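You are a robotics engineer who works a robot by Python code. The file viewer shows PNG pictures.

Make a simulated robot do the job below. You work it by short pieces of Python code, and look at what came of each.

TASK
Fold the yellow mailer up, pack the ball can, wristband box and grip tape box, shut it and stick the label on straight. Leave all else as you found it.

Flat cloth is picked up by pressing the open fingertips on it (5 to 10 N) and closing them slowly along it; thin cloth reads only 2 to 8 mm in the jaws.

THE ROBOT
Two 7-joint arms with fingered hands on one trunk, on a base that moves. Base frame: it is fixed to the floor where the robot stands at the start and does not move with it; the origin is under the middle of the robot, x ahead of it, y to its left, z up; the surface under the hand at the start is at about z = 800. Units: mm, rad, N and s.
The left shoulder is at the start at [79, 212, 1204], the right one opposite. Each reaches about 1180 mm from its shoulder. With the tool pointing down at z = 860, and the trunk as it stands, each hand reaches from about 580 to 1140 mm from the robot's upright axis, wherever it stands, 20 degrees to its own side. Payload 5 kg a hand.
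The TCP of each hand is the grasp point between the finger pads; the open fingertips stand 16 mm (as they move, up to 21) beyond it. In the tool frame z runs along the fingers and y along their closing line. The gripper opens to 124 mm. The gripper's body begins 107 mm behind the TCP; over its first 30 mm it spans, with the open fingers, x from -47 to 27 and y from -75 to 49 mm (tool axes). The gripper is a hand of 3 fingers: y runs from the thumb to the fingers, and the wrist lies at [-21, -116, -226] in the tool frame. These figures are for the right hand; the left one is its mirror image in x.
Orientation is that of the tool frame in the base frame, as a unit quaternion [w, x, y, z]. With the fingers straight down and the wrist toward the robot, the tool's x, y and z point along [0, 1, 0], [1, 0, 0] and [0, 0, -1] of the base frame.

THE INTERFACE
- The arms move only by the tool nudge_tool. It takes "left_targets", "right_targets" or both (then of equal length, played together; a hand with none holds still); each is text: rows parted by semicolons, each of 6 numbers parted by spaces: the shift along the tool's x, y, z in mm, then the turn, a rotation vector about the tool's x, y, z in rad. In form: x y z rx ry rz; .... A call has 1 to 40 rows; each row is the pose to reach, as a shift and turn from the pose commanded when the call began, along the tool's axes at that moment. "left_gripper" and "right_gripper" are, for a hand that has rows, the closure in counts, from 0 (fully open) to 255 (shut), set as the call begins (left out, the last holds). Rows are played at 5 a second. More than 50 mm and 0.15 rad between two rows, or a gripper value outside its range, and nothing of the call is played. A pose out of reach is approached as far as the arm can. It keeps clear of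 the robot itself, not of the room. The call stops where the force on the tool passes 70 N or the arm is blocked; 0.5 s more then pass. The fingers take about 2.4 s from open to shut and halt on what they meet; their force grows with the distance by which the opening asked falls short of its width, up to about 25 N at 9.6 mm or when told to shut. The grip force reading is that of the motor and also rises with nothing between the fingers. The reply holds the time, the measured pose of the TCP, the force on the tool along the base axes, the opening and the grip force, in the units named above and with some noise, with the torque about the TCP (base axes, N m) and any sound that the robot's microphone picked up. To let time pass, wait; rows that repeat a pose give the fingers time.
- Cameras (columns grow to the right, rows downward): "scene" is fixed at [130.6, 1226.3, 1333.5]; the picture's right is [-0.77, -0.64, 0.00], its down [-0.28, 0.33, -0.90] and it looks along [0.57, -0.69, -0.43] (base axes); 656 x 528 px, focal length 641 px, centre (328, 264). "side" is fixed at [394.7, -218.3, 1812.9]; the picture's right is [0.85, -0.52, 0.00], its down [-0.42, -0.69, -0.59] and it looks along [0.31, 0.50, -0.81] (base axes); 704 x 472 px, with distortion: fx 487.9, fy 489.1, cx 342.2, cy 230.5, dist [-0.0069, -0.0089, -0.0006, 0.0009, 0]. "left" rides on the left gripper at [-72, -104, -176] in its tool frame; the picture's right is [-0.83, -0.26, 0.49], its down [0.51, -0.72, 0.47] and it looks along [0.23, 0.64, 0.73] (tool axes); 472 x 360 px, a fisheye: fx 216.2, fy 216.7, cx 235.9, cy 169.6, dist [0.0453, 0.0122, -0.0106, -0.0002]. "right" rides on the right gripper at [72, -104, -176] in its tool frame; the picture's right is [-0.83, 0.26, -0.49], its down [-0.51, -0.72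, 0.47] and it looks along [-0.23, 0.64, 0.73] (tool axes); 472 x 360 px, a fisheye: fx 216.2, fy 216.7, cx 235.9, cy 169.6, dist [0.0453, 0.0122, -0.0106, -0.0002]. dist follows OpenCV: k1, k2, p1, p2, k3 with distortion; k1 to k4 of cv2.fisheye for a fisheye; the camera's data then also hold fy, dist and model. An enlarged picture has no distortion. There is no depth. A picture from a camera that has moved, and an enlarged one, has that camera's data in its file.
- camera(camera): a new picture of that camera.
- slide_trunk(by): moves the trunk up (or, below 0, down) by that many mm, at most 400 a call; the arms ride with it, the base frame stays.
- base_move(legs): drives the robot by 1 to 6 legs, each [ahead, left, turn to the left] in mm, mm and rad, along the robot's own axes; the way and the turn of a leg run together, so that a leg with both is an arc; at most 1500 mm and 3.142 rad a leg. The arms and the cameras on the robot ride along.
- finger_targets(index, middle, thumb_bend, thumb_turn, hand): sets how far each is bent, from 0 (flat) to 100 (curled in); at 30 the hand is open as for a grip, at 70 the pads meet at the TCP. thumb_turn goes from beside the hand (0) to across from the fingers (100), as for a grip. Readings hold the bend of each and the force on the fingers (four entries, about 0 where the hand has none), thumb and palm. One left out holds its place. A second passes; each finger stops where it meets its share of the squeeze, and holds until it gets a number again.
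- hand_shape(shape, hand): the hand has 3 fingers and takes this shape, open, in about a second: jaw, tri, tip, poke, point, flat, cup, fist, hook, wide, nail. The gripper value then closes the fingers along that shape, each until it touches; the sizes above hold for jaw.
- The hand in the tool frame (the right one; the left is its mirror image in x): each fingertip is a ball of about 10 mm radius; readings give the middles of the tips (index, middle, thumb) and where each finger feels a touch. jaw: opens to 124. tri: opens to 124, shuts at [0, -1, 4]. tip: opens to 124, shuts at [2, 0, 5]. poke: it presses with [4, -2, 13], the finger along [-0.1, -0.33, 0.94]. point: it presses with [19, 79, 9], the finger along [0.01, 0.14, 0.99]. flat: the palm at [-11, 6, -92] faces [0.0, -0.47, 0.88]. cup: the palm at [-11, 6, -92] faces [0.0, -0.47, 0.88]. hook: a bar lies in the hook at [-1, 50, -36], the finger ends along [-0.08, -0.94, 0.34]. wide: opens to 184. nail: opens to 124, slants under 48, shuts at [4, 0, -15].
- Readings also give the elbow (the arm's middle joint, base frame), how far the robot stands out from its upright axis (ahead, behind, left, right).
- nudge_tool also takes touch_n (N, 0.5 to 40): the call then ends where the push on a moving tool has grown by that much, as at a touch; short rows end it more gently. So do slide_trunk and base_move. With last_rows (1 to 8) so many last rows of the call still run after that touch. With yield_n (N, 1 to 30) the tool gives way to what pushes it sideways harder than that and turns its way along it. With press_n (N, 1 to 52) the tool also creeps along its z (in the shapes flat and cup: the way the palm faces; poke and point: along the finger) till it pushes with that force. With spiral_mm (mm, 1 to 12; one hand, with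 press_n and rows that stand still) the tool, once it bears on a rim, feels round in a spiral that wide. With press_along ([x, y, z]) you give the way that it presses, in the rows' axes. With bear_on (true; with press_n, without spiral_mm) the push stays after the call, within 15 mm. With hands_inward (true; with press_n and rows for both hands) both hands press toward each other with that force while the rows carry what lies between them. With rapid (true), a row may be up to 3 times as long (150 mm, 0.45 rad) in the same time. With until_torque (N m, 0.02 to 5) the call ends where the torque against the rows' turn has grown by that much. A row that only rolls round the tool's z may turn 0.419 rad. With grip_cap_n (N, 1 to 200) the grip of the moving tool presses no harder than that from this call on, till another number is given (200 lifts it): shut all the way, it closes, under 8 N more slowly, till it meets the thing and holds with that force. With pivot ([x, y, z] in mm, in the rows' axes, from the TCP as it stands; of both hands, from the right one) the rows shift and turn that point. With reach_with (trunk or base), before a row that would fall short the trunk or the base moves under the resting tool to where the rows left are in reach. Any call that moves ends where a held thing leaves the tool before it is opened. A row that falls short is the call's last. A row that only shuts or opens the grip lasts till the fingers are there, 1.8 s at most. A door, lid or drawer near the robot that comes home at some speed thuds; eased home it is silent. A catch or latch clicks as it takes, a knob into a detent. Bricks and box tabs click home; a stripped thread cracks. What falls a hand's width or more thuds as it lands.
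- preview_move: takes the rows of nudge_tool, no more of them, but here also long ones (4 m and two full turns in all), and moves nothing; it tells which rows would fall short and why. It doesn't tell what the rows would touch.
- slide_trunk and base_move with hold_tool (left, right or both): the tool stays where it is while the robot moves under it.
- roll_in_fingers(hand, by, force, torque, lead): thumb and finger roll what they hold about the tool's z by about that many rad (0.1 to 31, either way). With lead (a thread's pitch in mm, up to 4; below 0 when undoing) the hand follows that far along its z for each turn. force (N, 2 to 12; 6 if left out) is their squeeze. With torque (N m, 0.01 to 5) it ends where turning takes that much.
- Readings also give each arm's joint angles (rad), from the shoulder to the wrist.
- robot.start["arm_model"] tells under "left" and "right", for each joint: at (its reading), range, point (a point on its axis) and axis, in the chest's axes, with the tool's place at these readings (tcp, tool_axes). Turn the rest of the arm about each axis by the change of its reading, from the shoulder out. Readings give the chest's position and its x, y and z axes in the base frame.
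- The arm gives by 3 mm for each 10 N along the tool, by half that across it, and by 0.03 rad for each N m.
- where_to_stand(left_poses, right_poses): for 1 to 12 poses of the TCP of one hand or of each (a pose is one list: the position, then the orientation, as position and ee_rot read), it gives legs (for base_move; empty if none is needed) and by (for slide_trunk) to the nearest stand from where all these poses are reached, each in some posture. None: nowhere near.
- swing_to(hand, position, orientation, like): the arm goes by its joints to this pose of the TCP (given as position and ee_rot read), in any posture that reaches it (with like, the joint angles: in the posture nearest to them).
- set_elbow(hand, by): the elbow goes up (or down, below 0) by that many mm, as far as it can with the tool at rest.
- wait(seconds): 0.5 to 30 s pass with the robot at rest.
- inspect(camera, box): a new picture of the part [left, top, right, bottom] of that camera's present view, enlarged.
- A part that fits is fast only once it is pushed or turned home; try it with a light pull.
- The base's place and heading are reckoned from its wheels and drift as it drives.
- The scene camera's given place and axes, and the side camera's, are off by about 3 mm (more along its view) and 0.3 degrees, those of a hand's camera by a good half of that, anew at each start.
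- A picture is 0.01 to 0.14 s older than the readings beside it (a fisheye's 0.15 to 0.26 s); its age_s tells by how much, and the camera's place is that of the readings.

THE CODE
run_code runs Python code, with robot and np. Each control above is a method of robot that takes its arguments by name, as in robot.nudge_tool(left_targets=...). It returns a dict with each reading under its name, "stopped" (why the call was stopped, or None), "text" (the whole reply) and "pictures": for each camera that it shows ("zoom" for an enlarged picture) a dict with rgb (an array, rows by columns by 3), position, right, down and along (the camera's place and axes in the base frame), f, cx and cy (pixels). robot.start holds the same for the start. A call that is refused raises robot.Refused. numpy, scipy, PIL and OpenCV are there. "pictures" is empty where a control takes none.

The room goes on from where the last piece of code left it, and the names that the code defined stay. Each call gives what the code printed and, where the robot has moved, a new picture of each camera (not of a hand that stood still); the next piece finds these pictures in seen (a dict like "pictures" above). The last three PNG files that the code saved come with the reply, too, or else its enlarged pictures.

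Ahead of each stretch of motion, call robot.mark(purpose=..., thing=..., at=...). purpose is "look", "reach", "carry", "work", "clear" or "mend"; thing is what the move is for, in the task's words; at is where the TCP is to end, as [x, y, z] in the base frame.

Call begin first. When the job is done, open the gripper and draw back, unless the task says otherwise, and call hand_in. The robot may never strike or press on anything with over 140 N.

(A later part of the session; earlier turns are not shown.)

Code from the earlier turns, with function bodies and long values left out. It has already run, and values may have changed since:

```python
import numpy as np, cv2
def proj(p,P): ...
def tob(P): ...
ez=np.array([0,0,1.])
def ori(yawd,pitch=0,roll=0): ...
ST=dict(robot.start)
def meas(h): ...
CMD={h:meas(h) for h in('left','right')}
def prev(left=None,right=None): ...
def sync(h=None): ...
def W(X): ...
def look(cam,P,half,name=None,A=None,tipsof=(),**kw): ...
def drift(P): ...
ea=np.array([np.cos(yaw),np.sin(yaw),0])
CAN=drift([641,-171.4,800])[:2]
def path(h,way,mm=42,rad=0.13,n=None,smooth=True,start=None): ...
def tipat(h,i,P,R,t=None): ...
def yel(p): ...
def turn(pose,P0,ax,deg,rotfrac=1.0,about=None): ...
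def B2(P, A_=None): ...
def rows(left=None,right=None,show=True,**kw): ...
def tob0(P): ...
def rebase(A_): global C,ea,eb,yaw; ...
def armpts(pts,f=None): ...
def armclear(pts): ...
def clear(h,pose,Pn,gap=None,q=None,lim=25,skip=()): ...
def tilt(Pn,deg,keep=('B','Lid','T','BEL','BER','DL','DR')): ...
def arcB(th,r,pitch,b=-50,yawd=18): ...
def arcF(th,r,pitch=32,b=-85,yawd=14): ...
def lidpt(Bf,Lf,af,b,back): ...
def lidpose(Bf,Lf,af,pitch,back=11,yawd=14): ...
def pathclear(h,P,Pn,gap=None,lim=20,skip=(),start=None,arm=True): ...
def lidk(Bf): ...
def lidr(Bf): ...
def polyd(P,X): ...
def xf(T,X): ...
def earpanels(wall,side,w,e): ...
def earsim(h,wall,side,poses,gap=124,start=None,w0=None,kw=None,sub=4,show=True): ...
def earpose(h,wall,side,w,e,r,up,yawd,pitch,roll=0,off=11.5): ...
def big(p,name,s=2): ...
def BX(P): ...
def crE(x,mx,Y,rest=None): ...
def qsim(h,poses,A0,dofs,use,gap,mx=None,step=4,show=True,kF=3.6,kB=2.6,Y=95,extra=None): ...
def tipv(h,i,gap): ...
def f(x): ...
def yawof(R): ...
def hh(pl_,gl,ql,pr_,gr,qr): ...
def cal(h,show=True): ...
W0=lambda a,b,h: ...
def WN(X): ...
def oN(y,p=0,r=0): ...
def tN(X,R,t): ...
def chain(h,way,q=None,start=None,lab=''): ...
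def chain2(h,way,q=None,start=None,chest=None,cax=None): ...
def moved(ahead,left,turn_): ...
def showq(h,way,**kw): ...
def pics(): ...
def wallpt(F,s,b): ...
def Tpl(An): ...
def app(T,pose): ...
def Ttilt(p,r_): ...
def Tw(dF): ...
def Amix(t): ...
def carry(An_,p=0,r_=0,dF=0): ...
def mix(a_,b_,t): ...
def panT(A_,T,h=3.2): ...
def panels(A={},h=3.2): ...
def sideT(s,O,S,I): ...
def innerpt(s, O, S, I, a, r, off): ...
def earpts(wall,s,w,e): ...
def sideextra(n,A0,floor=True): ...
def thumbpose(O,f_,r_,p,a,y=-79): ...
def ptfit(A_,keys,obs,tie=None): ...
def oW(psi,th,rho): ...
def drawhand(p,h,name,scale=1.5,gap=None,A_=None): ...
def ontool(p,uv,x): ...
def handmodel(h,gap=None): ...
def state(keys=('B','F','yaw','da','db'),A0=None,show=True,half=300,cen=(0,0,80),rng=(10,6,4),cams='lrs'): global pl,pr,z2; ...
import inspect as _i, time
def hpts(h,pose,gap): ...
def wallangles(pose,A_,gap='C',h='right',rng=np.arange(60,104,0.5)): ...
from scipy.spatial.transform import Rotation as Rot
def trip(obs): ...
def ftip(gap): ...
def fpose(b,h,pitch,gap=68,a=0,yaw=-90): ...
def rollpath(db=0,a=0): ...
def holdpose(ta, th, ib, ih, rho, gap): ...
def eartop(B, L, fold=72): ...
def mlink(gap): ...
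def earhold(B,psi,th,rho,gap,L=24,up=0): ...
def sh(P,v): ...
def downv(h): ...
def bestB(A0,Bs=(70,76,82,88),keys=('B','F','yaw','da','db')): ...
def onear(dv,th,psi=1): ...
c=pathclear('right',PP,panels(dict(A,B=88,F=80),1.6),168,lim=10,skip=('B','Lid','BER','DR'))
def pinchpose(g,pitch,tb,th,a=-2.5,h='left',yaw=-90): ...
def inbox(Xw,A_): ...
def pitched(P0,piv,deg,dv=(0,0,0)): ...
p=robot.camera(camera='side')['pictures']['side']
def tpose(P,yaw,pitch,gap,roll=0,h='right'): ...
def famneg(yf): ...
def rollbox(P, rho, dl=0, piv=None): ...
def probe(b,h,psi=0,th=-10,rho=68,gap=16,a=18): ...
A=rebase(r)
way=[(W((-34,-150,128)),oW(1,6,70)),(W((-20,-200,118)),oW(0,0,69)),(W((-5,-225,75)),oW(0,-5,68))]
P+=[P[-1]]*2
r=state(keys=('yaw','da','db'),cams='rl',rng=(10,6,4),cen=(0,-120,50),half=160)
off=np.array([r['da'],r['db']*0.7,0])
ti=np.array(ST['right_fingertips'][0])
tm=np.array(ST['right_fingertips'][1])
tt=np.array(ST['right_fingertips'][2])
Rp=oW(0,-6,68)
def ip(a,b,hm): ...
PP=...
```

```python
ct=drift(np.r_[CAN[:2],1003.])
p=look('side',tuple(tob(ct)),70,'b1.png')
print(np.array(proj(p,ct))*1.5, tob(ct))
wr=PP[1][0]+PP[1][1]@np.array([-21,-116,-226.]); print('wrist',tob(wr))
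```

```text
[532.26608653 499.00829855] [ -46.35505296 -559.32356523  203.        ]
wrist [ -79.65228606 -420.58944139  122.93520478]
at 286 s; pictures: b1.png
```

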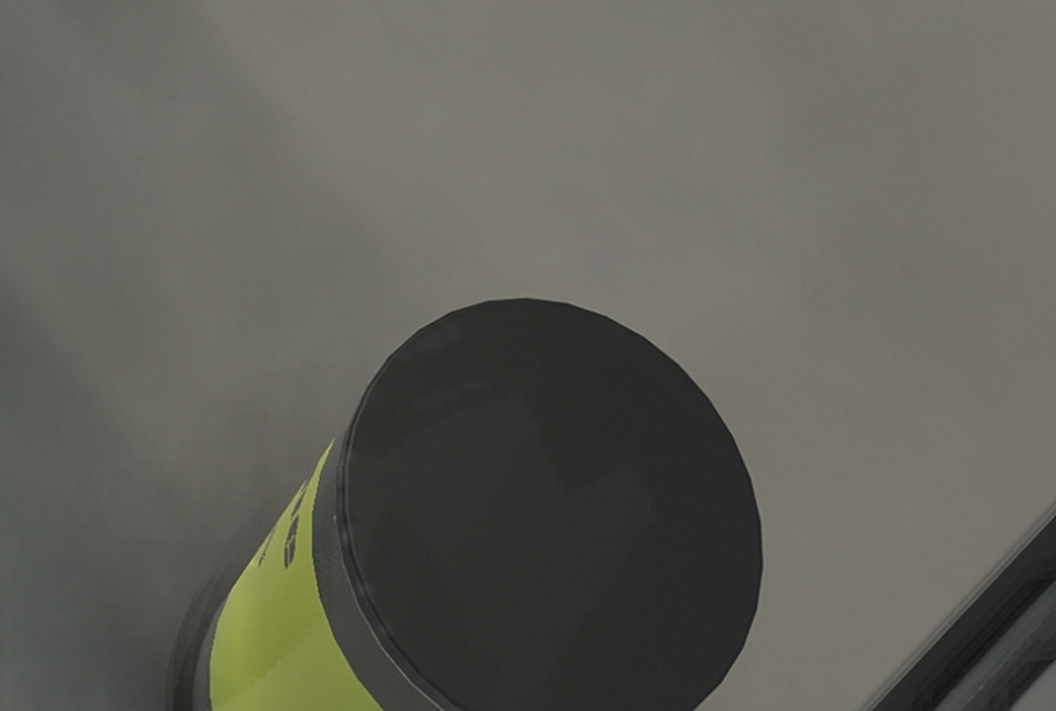

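```python
robot.mark(purpose='work',thing='yellow mailer (fold the right ears in, hold the flap down)',at=[float(x) for x in PP[-1][0]])
r_=rows(right=PP)
print(ST['right_touch'],ST['right_fingertips'])
time.sleep(0.3)
r=state(A0=dict(r,BER=92,FER=90),keys=('yaw','da','db'),cams='rl',rng=(10,6,4),cen=(0,-120,50),half=160)
```

```text
t 288.1 stopped: None ["right joints allow a turn about the tool's z of: [2.967, -1.745]", 'stops so far: 1']
  l tcp [ -0.8 139.5  40.9] F [1.2 1.5 0.6] gap 16.4 ff [13.2, 4.6, 0.0, 0.0, 18.7, 0.0] elb [-219.  509.  522.] 
     tips [[-8.8, 113.3, 33.9], [12.4, 111.9, 34.7], [-1.5, 137.3, 39.7]]
  r tcp [  -4.6 -142.4   28. ] F [0.5 0.9 8.7] gap 25.3 ff [0.7, 8.4, 0.1, 0.1, 0.3, 0.1] elb [-550. -364.  152.] 
     tips [[18.0, -133.8, 30.6], [16.0, -144.3, 10.7], [-29.4, -138.6, 28.7]]
[[14.0, 24.5, 17.1], [-22.0, 20.2, 12.4], None] [[7.6, 22.3, 6.2], [-14.9, 22.2, 3.9], [-0.1, -24.7, 4.2]]
fit {'yaw': -0.39, 'da': -2.64, 'db': 1.3} 430 med 1.02
at 288 s; pictures: scene, right, side, a1.png, a3.png, a2.png
```

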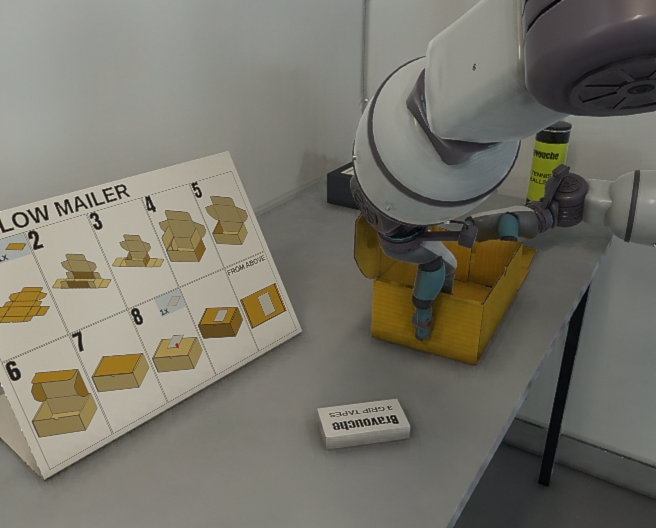

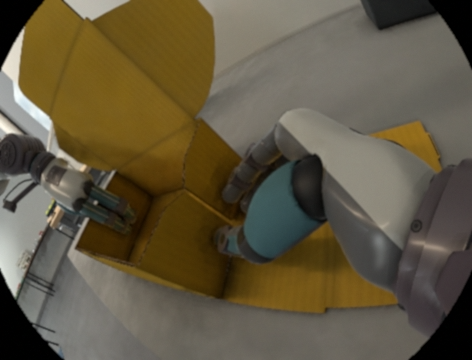

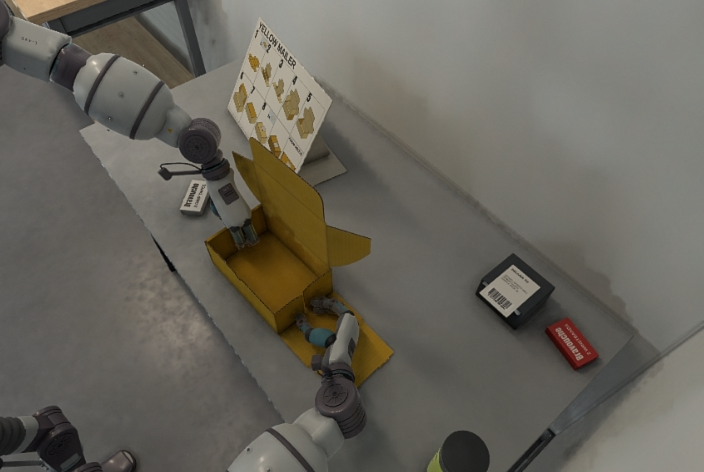

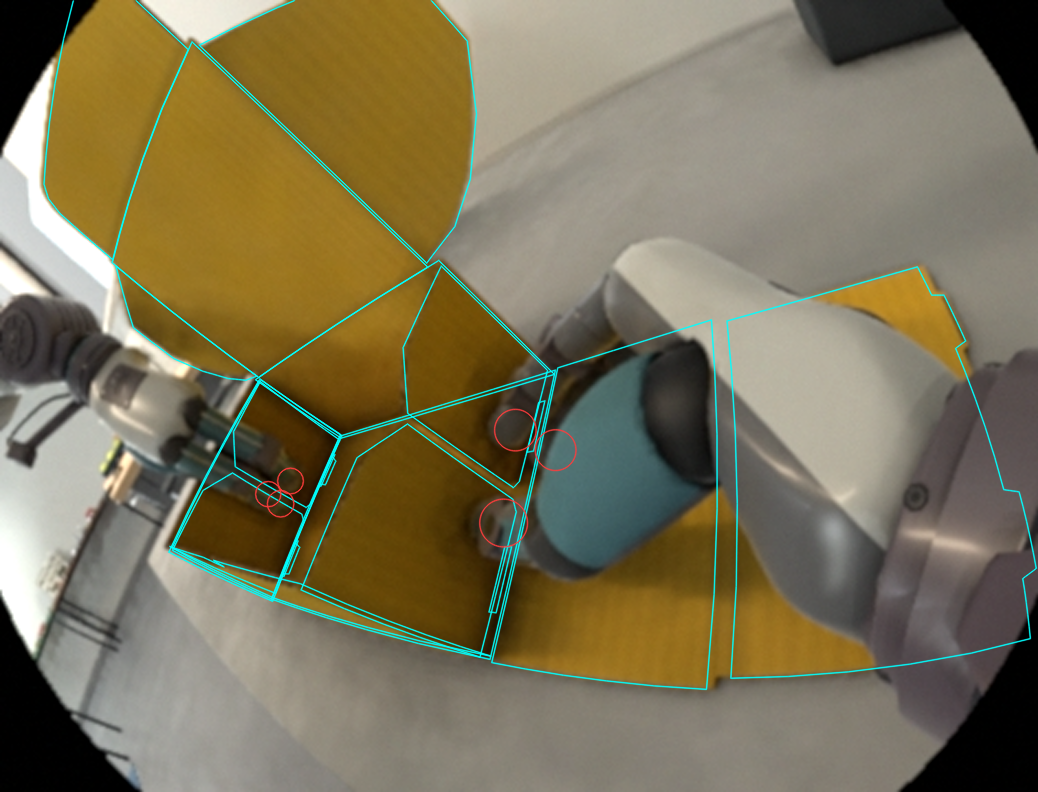

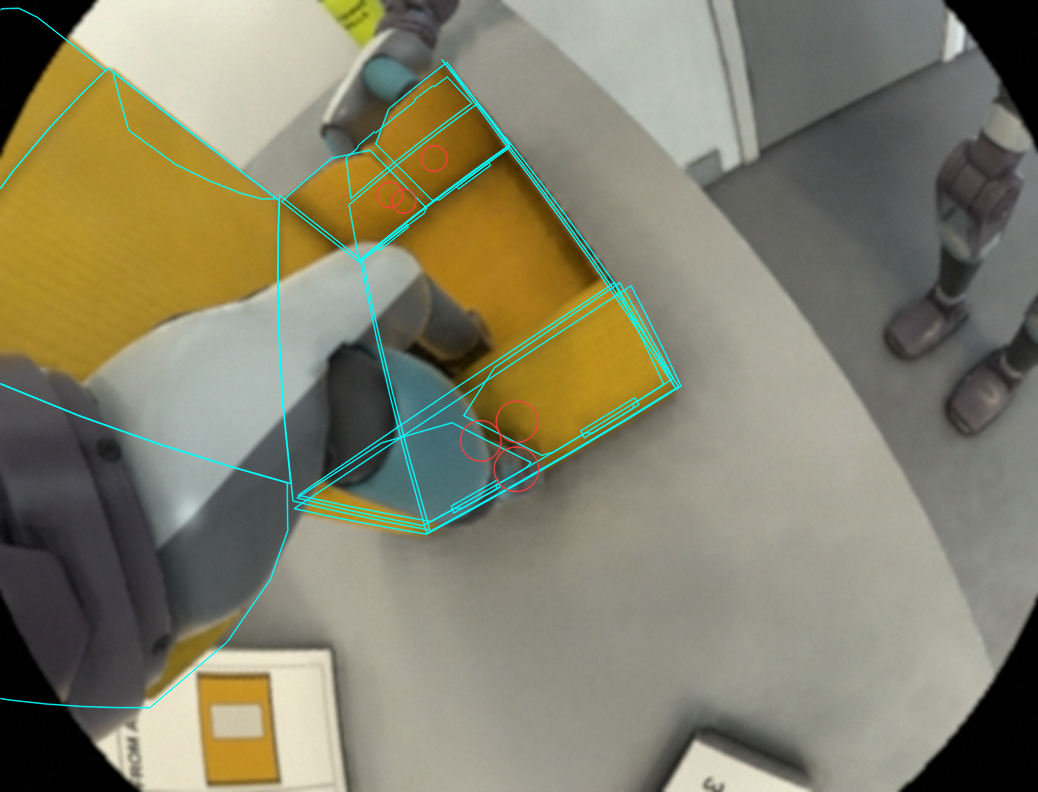

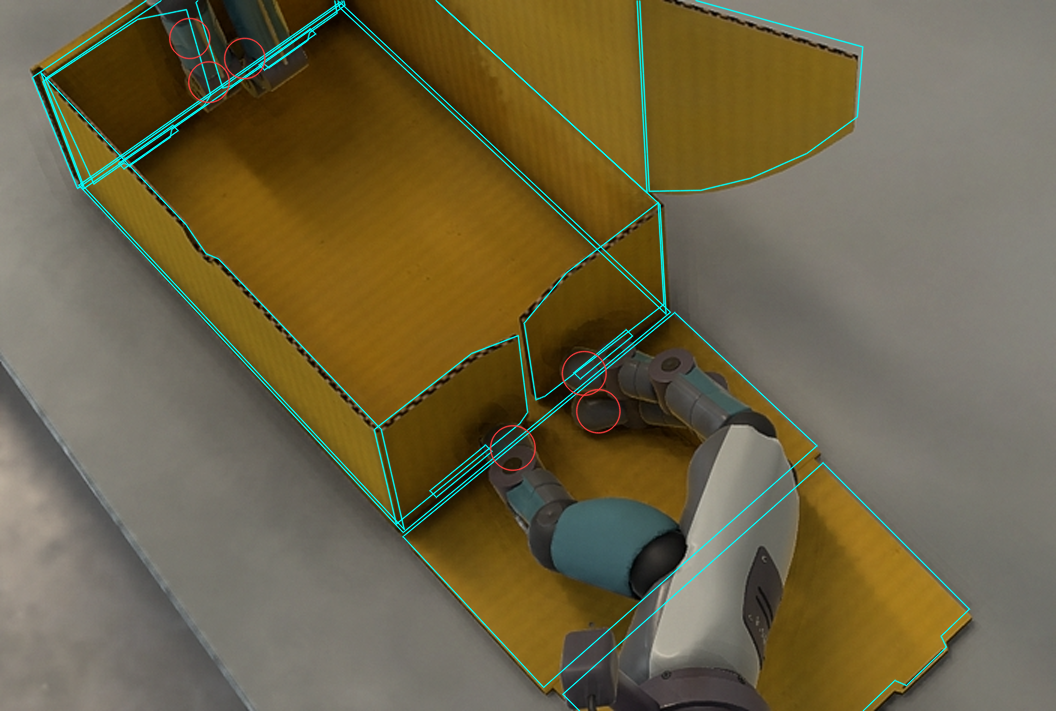

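```python
Ac=r
cal('left'); L0=CMD['left']
def rollbox(P,rho,db=1.0):
    Rr=Rot.from_rotvec(np.radians(rho)*ea).as_matrix(); O=W((0,-128.5+db,1.6))
    return (O+Rr@(P[0]-O),Rr@P[1])
PL=[rollbox(L0,x) for x in (3,9,16,23,30,37,43,47,49,49)]
pv=prev(left=PL); print(pv if isinstance(pv,str) else (pv['text'] if pv else None))
```

```text
cmd-meas left [-0.4  1.   0.3]
every row is in reach
left fingertips at the last pose, as now bent (base frame): [[552.0, 398.0, 1005.0], [575.0, 402.0, 1005.0], [558.0, 411.0, 1028.0]]
at 288 s; pictures: scene, side
```

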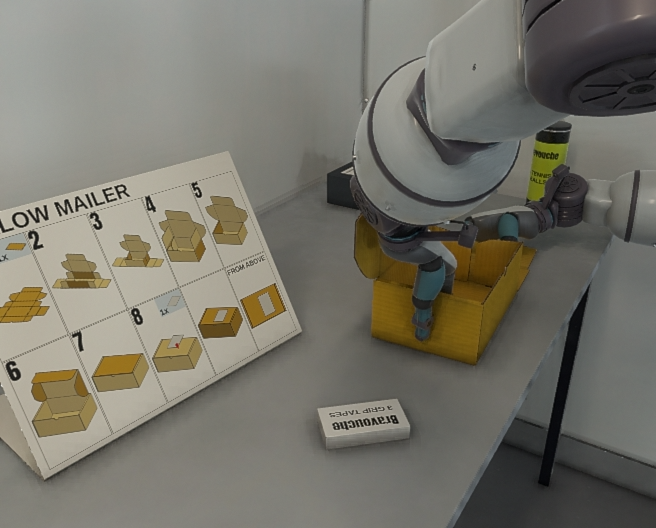

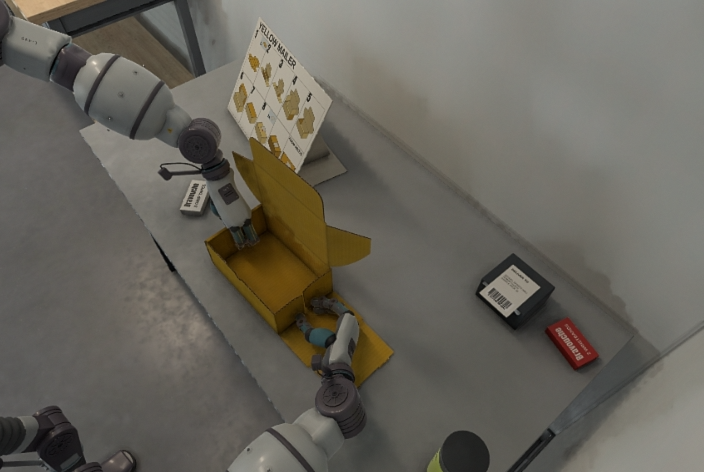

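```python
robot.mark(purpose='work',thing='yellow mailer (break the right side crease)',at=[float(x) for x in PL[-1][0]])
r_=rows(left=PL)
print(ST['right_touch'],ST['right_fingertips'])
time.sleep(0.3)
pb=look('side',(0,-100,80),200,'b2.png')
```

```text
t 290.5 stopped: None ["left joints allow a turn about the tool's z of: [0.873, -0.175]", 'stops so far: 1']
  l tcp [ -1.4  15.2 230.3] F [-0.1 -0.4  0.7] gap 14.4 ff [13.2, 5.2, 0.0, 0.0, 18.6, 0.0] elb [-187.  250.  599.] 
     tips [[-10.2, 5.0, 206.4], [11.7, 1.8, 205.4], [-1.4, 14.9, 227.8]]
  r tcp [  -4.3 -142.4   28. ] F [0.4 0.9 6.5] gap 26.2 ff [1.0, 7.4, 0.0, 0.0, 0.7, 0.0] elb [-550. -364.  152.] 
     tips [[17.9, -135.4, 31.7], [16.3, -144.2, 10.7], [-25.7, -140.2, 29.0]]
[[18.0, 36.9, -9.3], [-21.7, 20.9, 11.2], [9.2, -26.5, 6.0]] [[7.9, 21.8, 4.3], [-14.9, 22.2, 3.9], [-0.1, -21.4, 2.5]]
at 291 s; pictures: scene, left, side, b2.png
```

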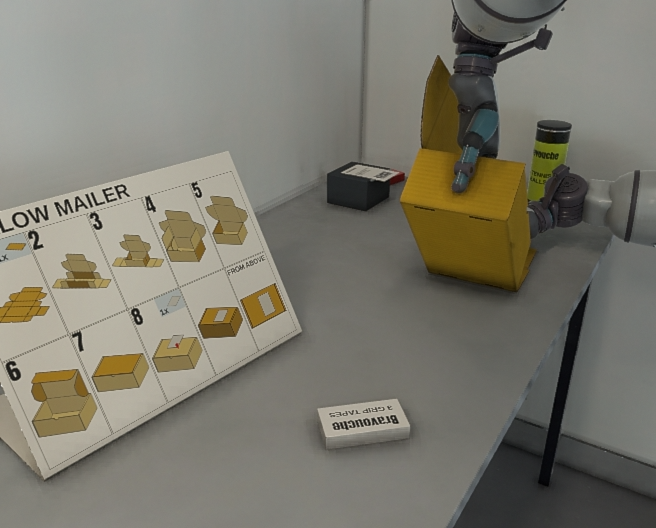

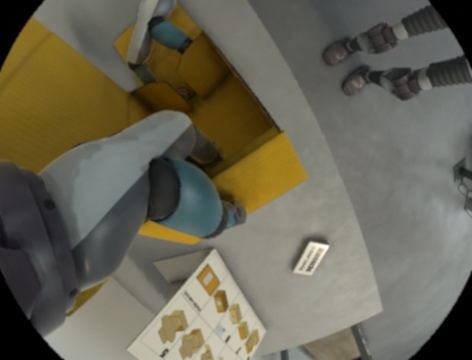

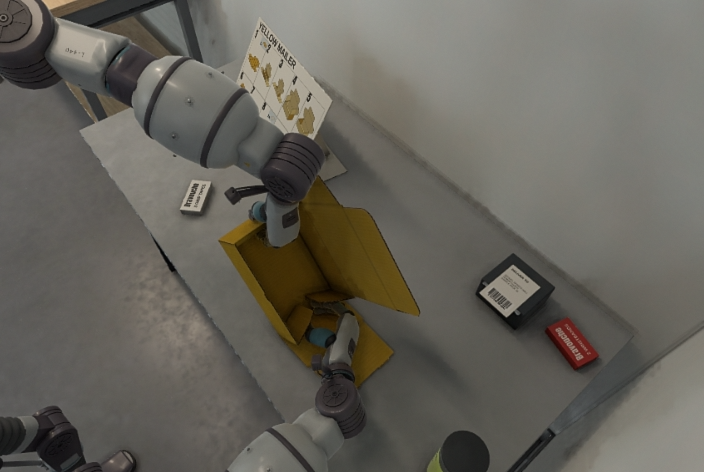

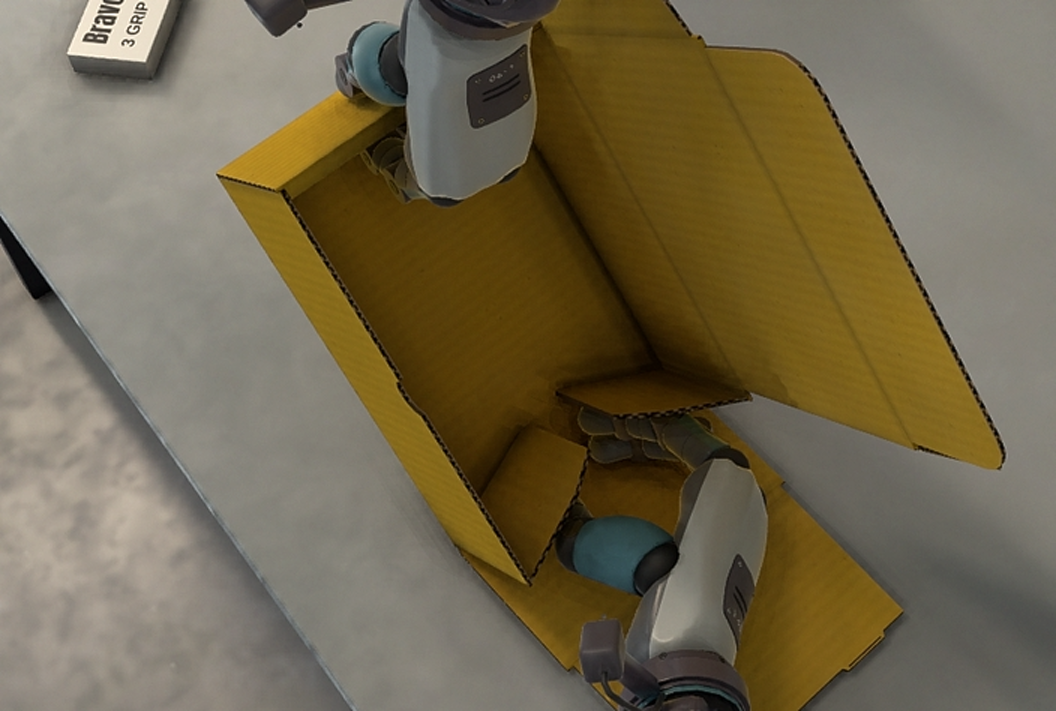

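```python
R0=CMD['right']
gq=72
pre=tpose((-122,-296,27),0,55,gq)
way=[(W((-8,-175,42)),oW(0,-6,66)),(W((-35,-215,95)),oW(0,5,50)),(W((-85,-265,120)),ori(0,42,0)),pre]
PRm=path('right',way,mm=42,rad=0.135)
print(len(PRm))
rh=[44,37,31,27,26,25,23,20,16,12,8,5,2.5,1]
PL=[rollbox(L0,x) for x in rh]
pivL0=L0[0]+L0[1]@np.array([2,12.5,2.5])
PL+=[pitched(L0,pivL0,d,(0,0,dh)) for d,dh in ((-3,-1),(-7,-4),(-10,-7),(-10,-7))]
PR=[R0]*3+PRm; 
n=max(len(PL),len(PR)); PL+=[PL[-1]]*(n-len(PL)); PR+=[PR[-1]]*(n-len(PR))
print(n,[ (tob(p_[0]).round(0).tolist()) for p_ in PRm])
q,s=chain2('right',way); print(s)
for i,p_ in enumerate(PR):
    rho=rh[i] if i<len(rh) else 0
    g=min(gq,26+max(0,i)*6)
    # clearance to flap (flap abs angle = max(0,20-rho))
    c=clear('right',p_,panels(dict(A,OR=max(0,20-rho),SR=3,IR=3,BER=90,FER=90),1.6),g,lim=10,skip=('B','F','Lid','DR','BER','FER','base','T'))
    print(i,rho,c,end=' | ')
print(prev(left=PL,right=PR))
```

```text
13
18 [[-10.0, -175.0, 46.0], [-21.0, -194.0, 68.0], [-30.0, -207.0, 83.0], [-38.0, -216.0, 91.0], [-45.0, -224.0, 98.0], [-51.0, -231.0, 103.0], [-58.0, -238.0, 106.0], [-64.0, -244.0, 109.0], [-70.0, -250.0, 111.0], [-76.0, -257.0, 112.0], [-83.0, -266.0, 109.0], [-91.0, -278.0, 97.0], [-99.0, -296.0, 67.0]]
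(-556,-388,170|w196 c92 t62 e0 j4 1.5) (-602,-445,212|w135 c93 t91 e0 j4 1.7) (-757,-316,132|w116 c126 t155 e0 j4 2.2) (-791,-298,134|w257 c271 t105 e0 j4 2.0)
0 44 {'OR:middle': -3} | 1 37 {'OR:middle': -4} | 2 31 {'OR:middle': -4} | 3 27 {} | 4 26 {} | 5 25 {} | 6 23 {} | 7 20 {} | 8 16 {} | 9 12 {} | 10 8 {} | 11 5 {} | 12 2.5 {} | 13 1 {} | 14 0 {} | 15 0 {} | 16 0 {} | 17 0 {} | {'stopped': None, 'text': 'every row is in reach\nleft fingertips at the last pose, as now bent (base frame): [[528.0, 506.0, 825.0], [551.0, 509.0, 826.0], [532.0, 530.0, 834.0]]\nright fingertips at the last pose, as now bent (base frame): [[542.0, 94.0, 880.0], [548.0, 72.0, 881.0], [519.0, 81.0, 846.0]]', 'every row is in reach': '', 'left fingertips at the last pose, as now bent (base frame)': [[528.0, 506.0, 825.0], [551.0, 509.0, 826.0], [532.0, 530.0, 834.0]], 'right fingertips at the last pose, as now bent (base frame)': [[542.0, 94.0, 880.0], [548.0, 72.0, 881.0], [519.0, 81.0, 846.0]], 'pictures': {}}
at 291 s; pictures: scene, side
```

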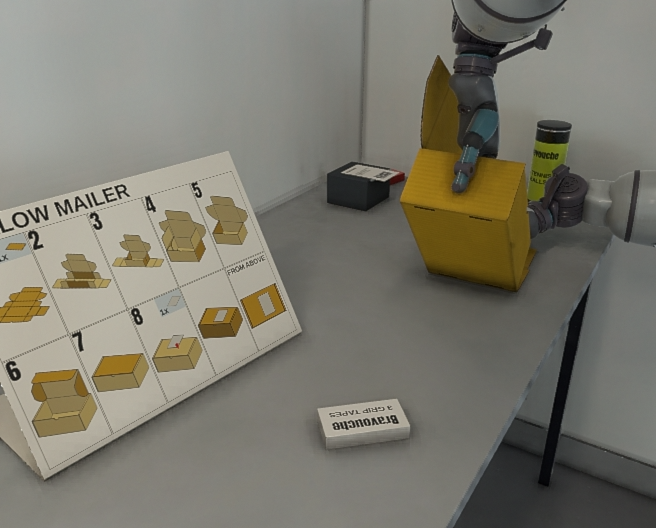

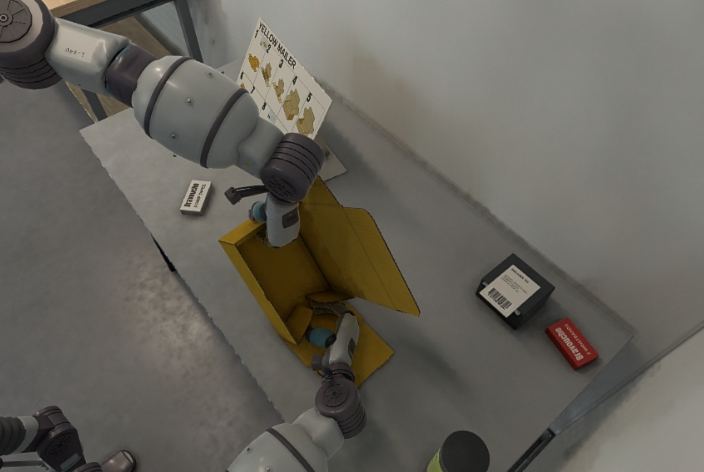

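```python
robot.mark(purpose='work',thing='yellow mailer (set it down, go to the right flap)',at=[float(x) for x in PR[-1][0]])
r_=rows(left=PL,right=PR)
time.sleep(0.3)
pb=look('side',(0,-100,80),200,'b2.png')
```

```text
t 295.2 stopped: None ["left joints allow a turn about the tool's z of: [5.585, -0.349]", "right joints allow a turn about the tool's z of: [0.349, -1.745]", 'stops so far: 1']
  l tcp [ -2.  138.3  43. ] F [-1.1  3.8 14.6] gap 14.5 ff [14.9, 5.5, 0.0, 0.0, 24.2, 0.0] elb [-227.  509.  457.] 
     tips [[-10.2, 115.8, 32.0], [12.7, 114.4, 33.2], [-1.7, 140.2, 41.4]]
  r tcp [ -99.1 -298.9   65.3] F [-1.1  0.9  0.5] gap 27.0 ff [0.0, 0.0, 0.0, 0.0, 0.0, 0.0] elb [-792. -301.  137.] 
     tips [[-81.1, -291.2, 81.1], [-82.7, -315.1, 81.4], [-110.1, -298.5, 41.9]]
at 295 s; pictures: scene, right, left, side, b2.png
```

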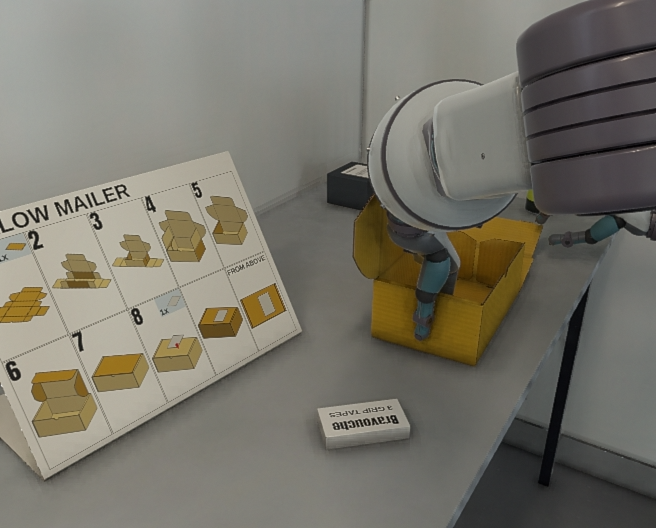

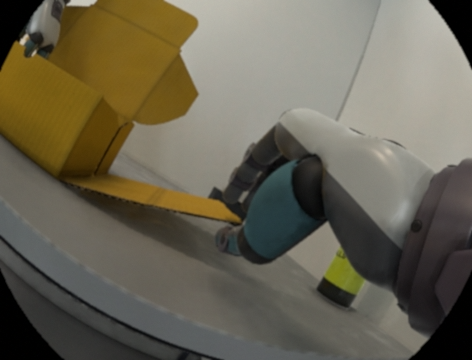

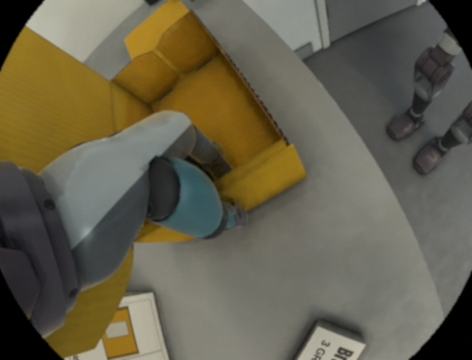

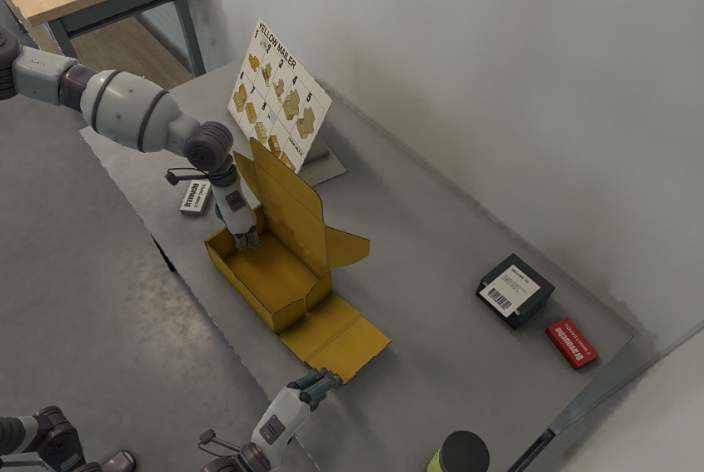

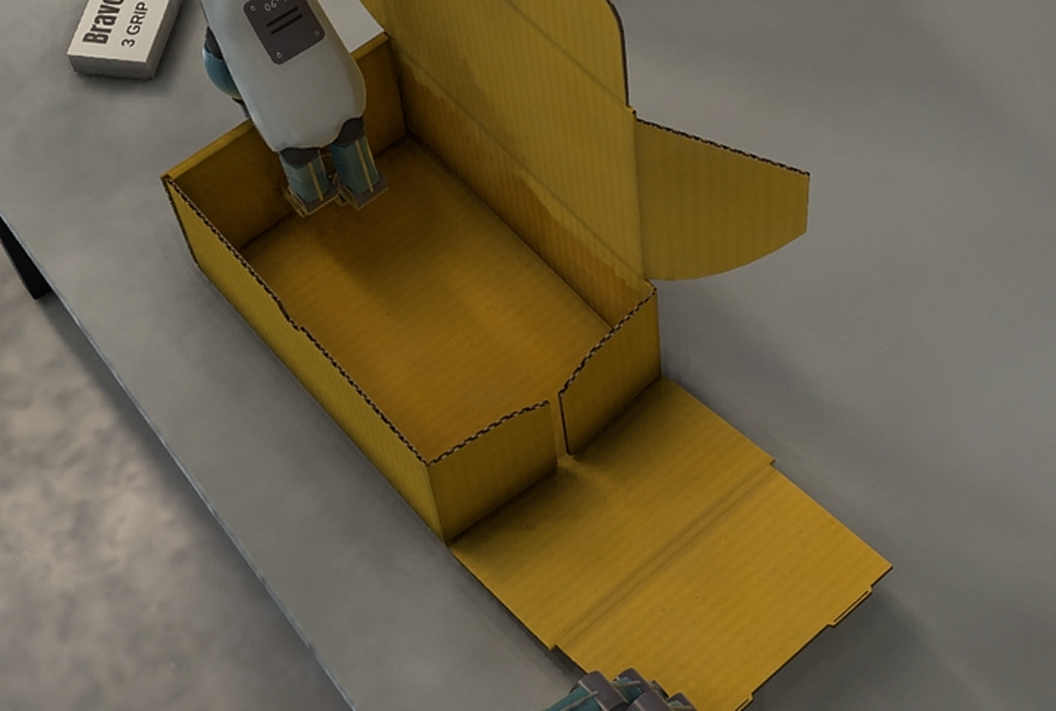

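```python
r=state(A0=dict(Ac,OR=17,SR=0,IR=0,BER=83,FER=83),keys=('yaw','da','db','B','F'),cams='rl',rng=(10,6,4),cen=(0,-160,50),half=200)
```

```text
fit {'yaw': -1.07, 'da': -3.64, 'db': 1.79, 'B': 90.86, 'F': 91.34} 357 med 0.72
at 295 s; pictures: a1.png, a3.png, a2.png
```

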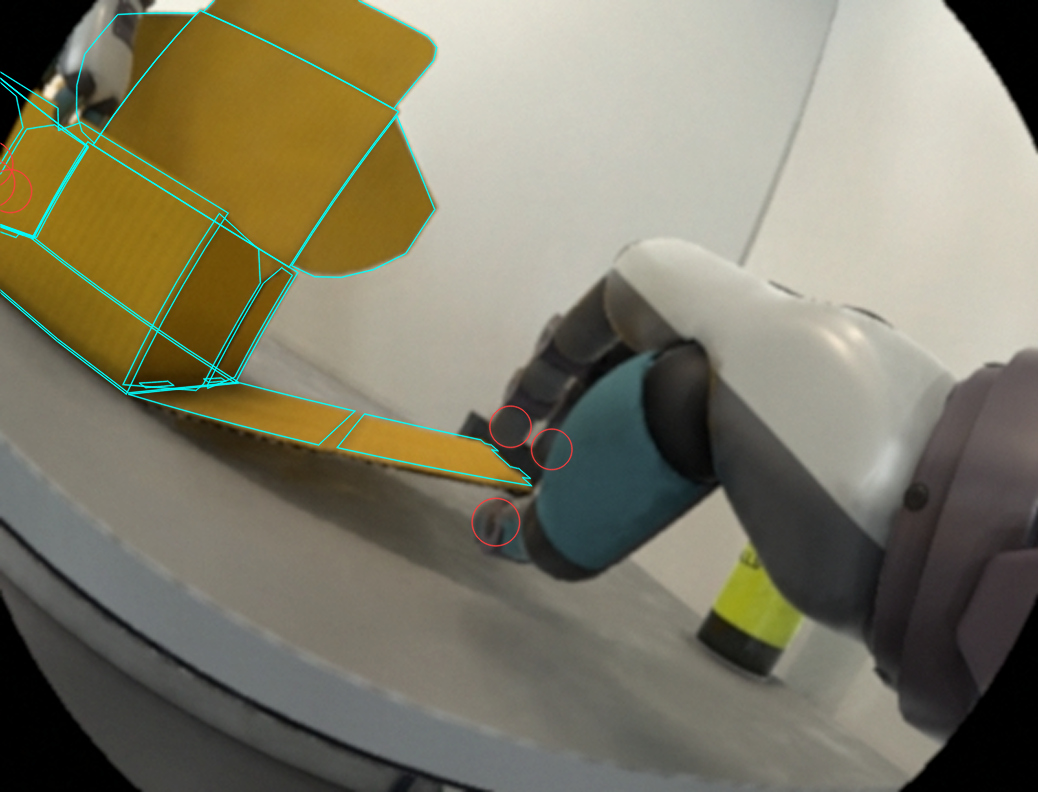

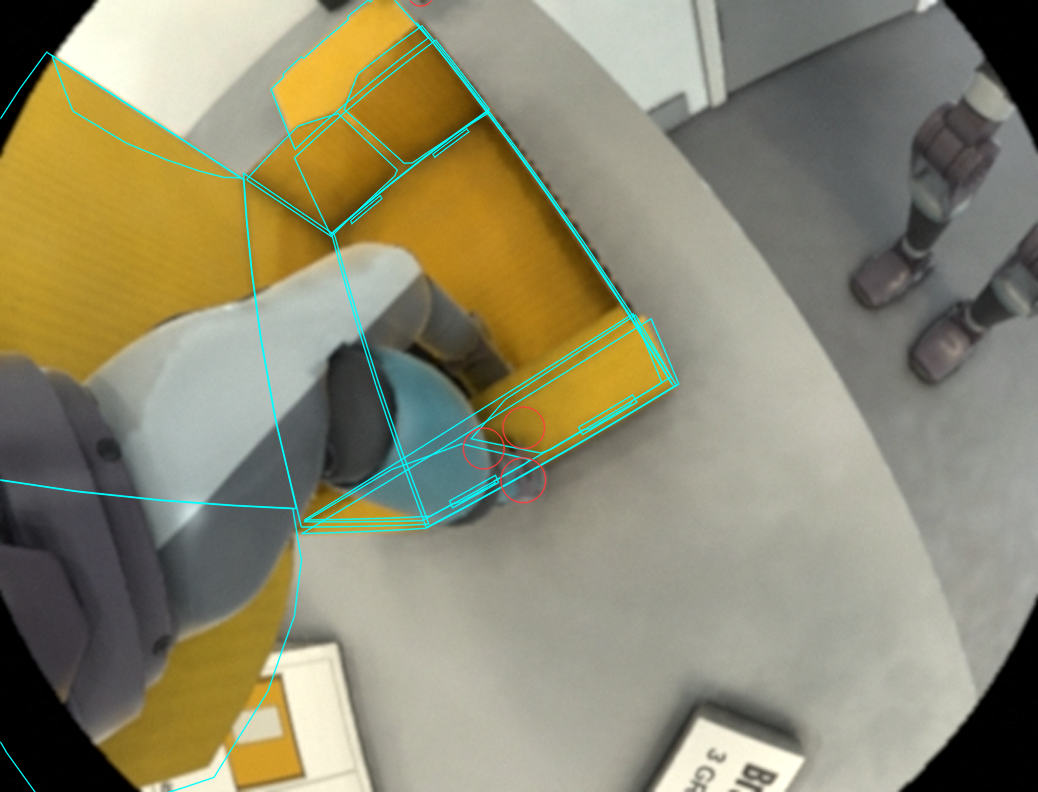

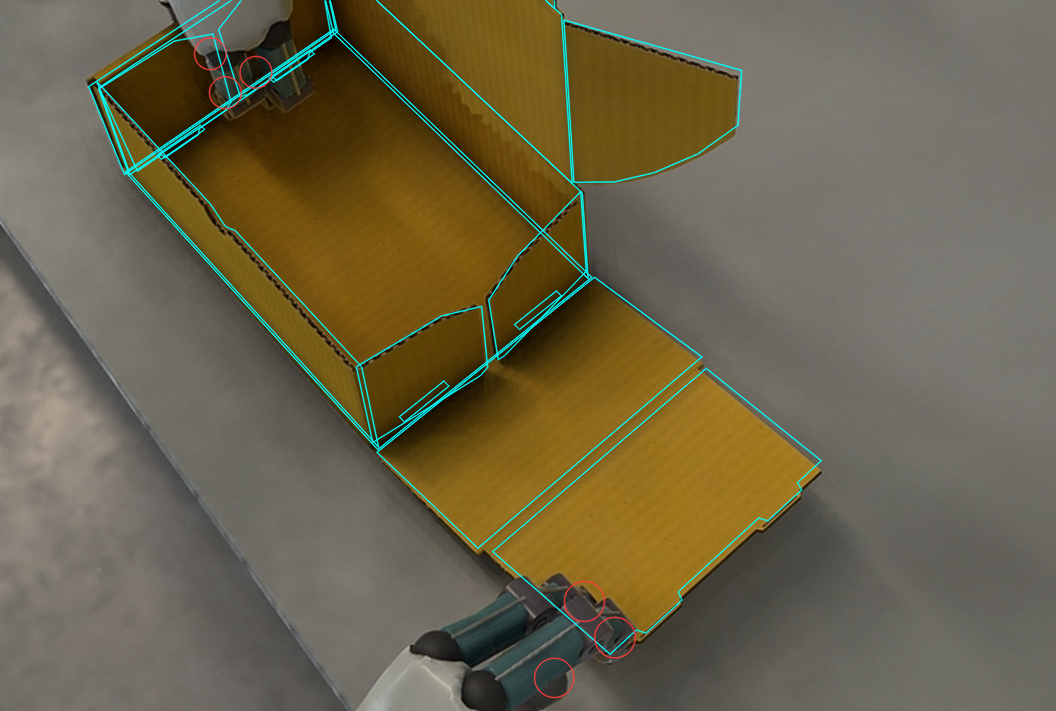

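```python
A=rebase(r); A.update(OR=16,SR=0,IR=0,BER=84,FER=84)
gq=72
def stick(O,ph,r_,pitch,a=-55,yaw=0,off=None):
    if off is None: off=13.6+9*max(0,np.cos(np.radians(O+ph)))
    e=innerpt(-1,O,ph*0.55,ph*0.45,a,r_,off); return tpose(e,yaw,pitch,gq)
print(innerpt(-1,16,0,0,-55,72,22))
e0=innerpt(-1,16,0,0,-55,72,24)
PP=[tpose((-122,e0[1],26),0,55,gq),tpose((-118,e0[1],26),0,55,gq),tpose((-108,e0[1],26),0,55,gq),tpose((-85,e0[1],26),0,55,gq),tpose((-62,e0[1],27),0,55,gq)]
for O,ph,r_,p in ((19,1,72,55),(25,3,71,55),(33,5,70,54),(42,6,69,53),(51,7,68,52),(60,8,67,50),(69,8,66,48),(77,8,65,47),(83,8,64.5,46),(87,8,64,45),(87,8,64,45)):
    P=stick(O,ph,r_,p); PP.append(P)
    print(O,tob(P[0]+P[1]@tipv('right',2,gq)).round(0),clear('right',P,panels(dict(A,OR=O,SR=ph*.55,IR=ph*.45,BER=88,FER=88),1.6),gq,lim=14))
q,s=chain2('right',PP[::3]+[PP[-1]]); print(s)
print(prev(right=PP)['text'])
```

```text
[ -55.         -303.74608031   28.96441731]
19 [ -55. -302.   39.] {'IR:thumb': -7}
25 [ -55. -295.   60.] {'IR:thumb': -7}
33 [ -55. -283.   85.] {'IR:thumb': -7}
42 [ -55. -266.  110.] {'IR:thumb': -7}
51 [ -55. -245.  131.] {'IR:thumb': -7}
60 [ -55. -221.  148.] {'IR:thumb': -6}
69 [ -55. -195.  160.] {'IR:thumb': -6}
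77 [ -55. -171.  167.] {'IR:thumb': -5}
83 [ -55. -153.  170.] {'IR:thumb': -3}
87 [ -55. -141.  170.] {'IR:thumb': -2}
87 [ -55. -141.  170.] {'IR:thumb': -2}
(-791,-308,132|w260 c277 t111 e0 j4 2.0) (-755,-310,121|w261 c251 t86 e0 j4 1.9) (-725,-307,113|w266 c238 t93 e0 j4 1.9) (-705,-272,96|w284 c250 t127 e0 j4 2.1) (-667,-210,75|w345 c308 t203 e0 j4 2.2) (-654,-183,70|w407 c369 t223 e0 j4 2.3) (-654,-183,70|w407 c369 t223 e0 j4 2.3)
every row is in reach
right fingertips at the last pose, as now bent (base frame): [[578.0, 266.0, 1018.0], [582.0, 242.0, 1019.0], [546.0, 251.0, 985.0]]
at 295 s; pictures: scene, side
```

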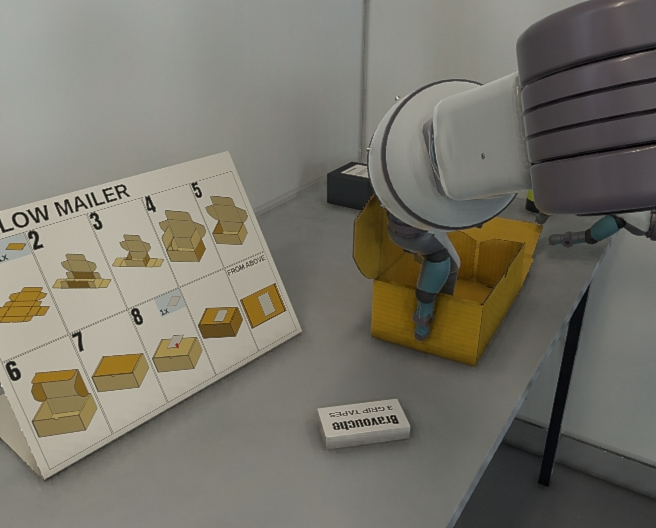

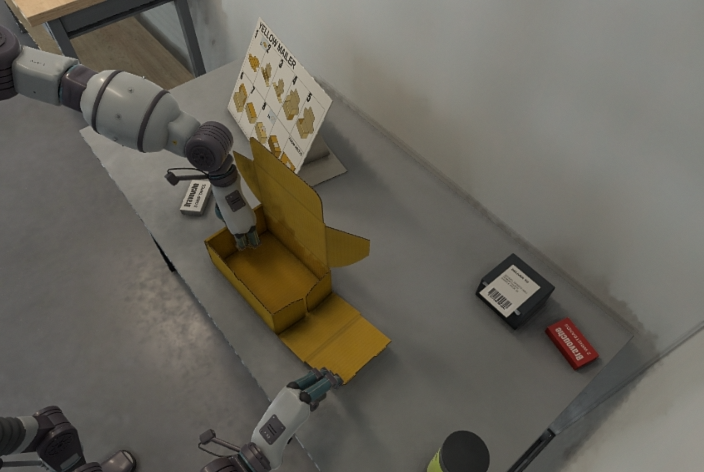

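```python
cal('left'); L0=CMD['left']; Lm=meas('left')
print(tob(L0[0]),tob(Lm[0]))
gl=80
def lp(b,h,p): return (W((0,b,h)),ori(-90,p,0))
PL=[lp(137,44,-18),lp(134,44,-16),lp(130,43,-13),lp(126,38,-11),lp(124,30,-10),lp(124,22,-10),lp(124,18,-10),lp(124,18,-10)]
for p_ in (PL[3],PL[-3]): print([tob(p_[0]+p_[1]@tipv('left',i,gl)).round(0).tolist() for i in range(3)],clear('left',p_,panels(A,1.6),gl,lim=14))
PR=[PP[0]]*2+PP[:5]+[PP[4]]
robot.mark(purpose='reach',thing='yellow mailer (hold the floor, thumb under the right flap)',at=[float(x) for x in PR[-1][0]])
r_=rows(left=PL,right=PR,left_gripper=144,right_gripper=155)
print(ST['left_touch'],ST['right_touch'],ST['left_fingertips'],ST['right_fingertips'])
time.sleep(0.3)
r=state(A0=dict(A,B=89,F=89),keys=('yaw','da','db','B','F'),cams='rl',rng=(10,6,4),cen=(0,0,50),half=240)
```

```text
cmd-meas left [-0.  -0.3 -6.9]
[ -0.92031835 136.27115228  36.12454501] [ -0.91075151 136.5305807   43.        ]
[[-9.0, 78.0, 25.0], [16.0, 78.0, 25.0], [0.0, 176.0, 44.0]] {'base:middle': 11, 'base:index': 11}
[[-9.0, 75.0, 9.0], [16.0, 75.0, 9.0], [-0.0, 174.0, 27.0]] {'base:middle': -4, 'base:index': -4, 'DL:flange': 10, 'OL:thumb': 10}
t 298.2 stopped: None ["left joints allow a turn about the tool's z of: [5.585, -0.349]", "right joints allow a turn about the tool's z of: [0.349, -4.363]", 'stops so far: 1']
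  l tcp [  3.  120.6  27.9] F [-0.6  1.6 19.6] gap 92.6 ff [3.5, 16.1, 0.1, 0.1, 0.1, 0.1] elb [-247.  514.  428.] 
     tips [[-5.2, 63.5, 13.9], [19.1, 59.3, 14.4], [3.0, 172.1, 32.0]]
  r tcp [ -40.6 -301.9   67. ] F [ 0.8 -0.2 -0.6] gap 72.0 ff [0.0, 0.1, 0.1, 0.0, 0.1, 0.0] elb [-734. -311.  114.] 
     tips [[-10.4, -294.4, 101.5], [-9.9, -317.4, 101.6], [-64.7, -302.0, 26.0]]
[[-12.6, 65.1, 14.6], [15.9, 64.0, 15.2], None] None [[-8.2, 58.6, 5.1], [16.1, 62.7, 4.1], [-0.1, -51.5, 3.8]] [[7.4, 45.6, 4.8], [-15.6, 45.9, 5.2], [0.0, -47.4, 3.8]]
fit {'yaw': 0.39, 'da': 3.11, 'db': -17.65, 'B': 90.37, 'F': 90.84} 288 med 0.83
at 300 s; pictures: scene, right, left, side, a1.png, a3.png, a2.png
```

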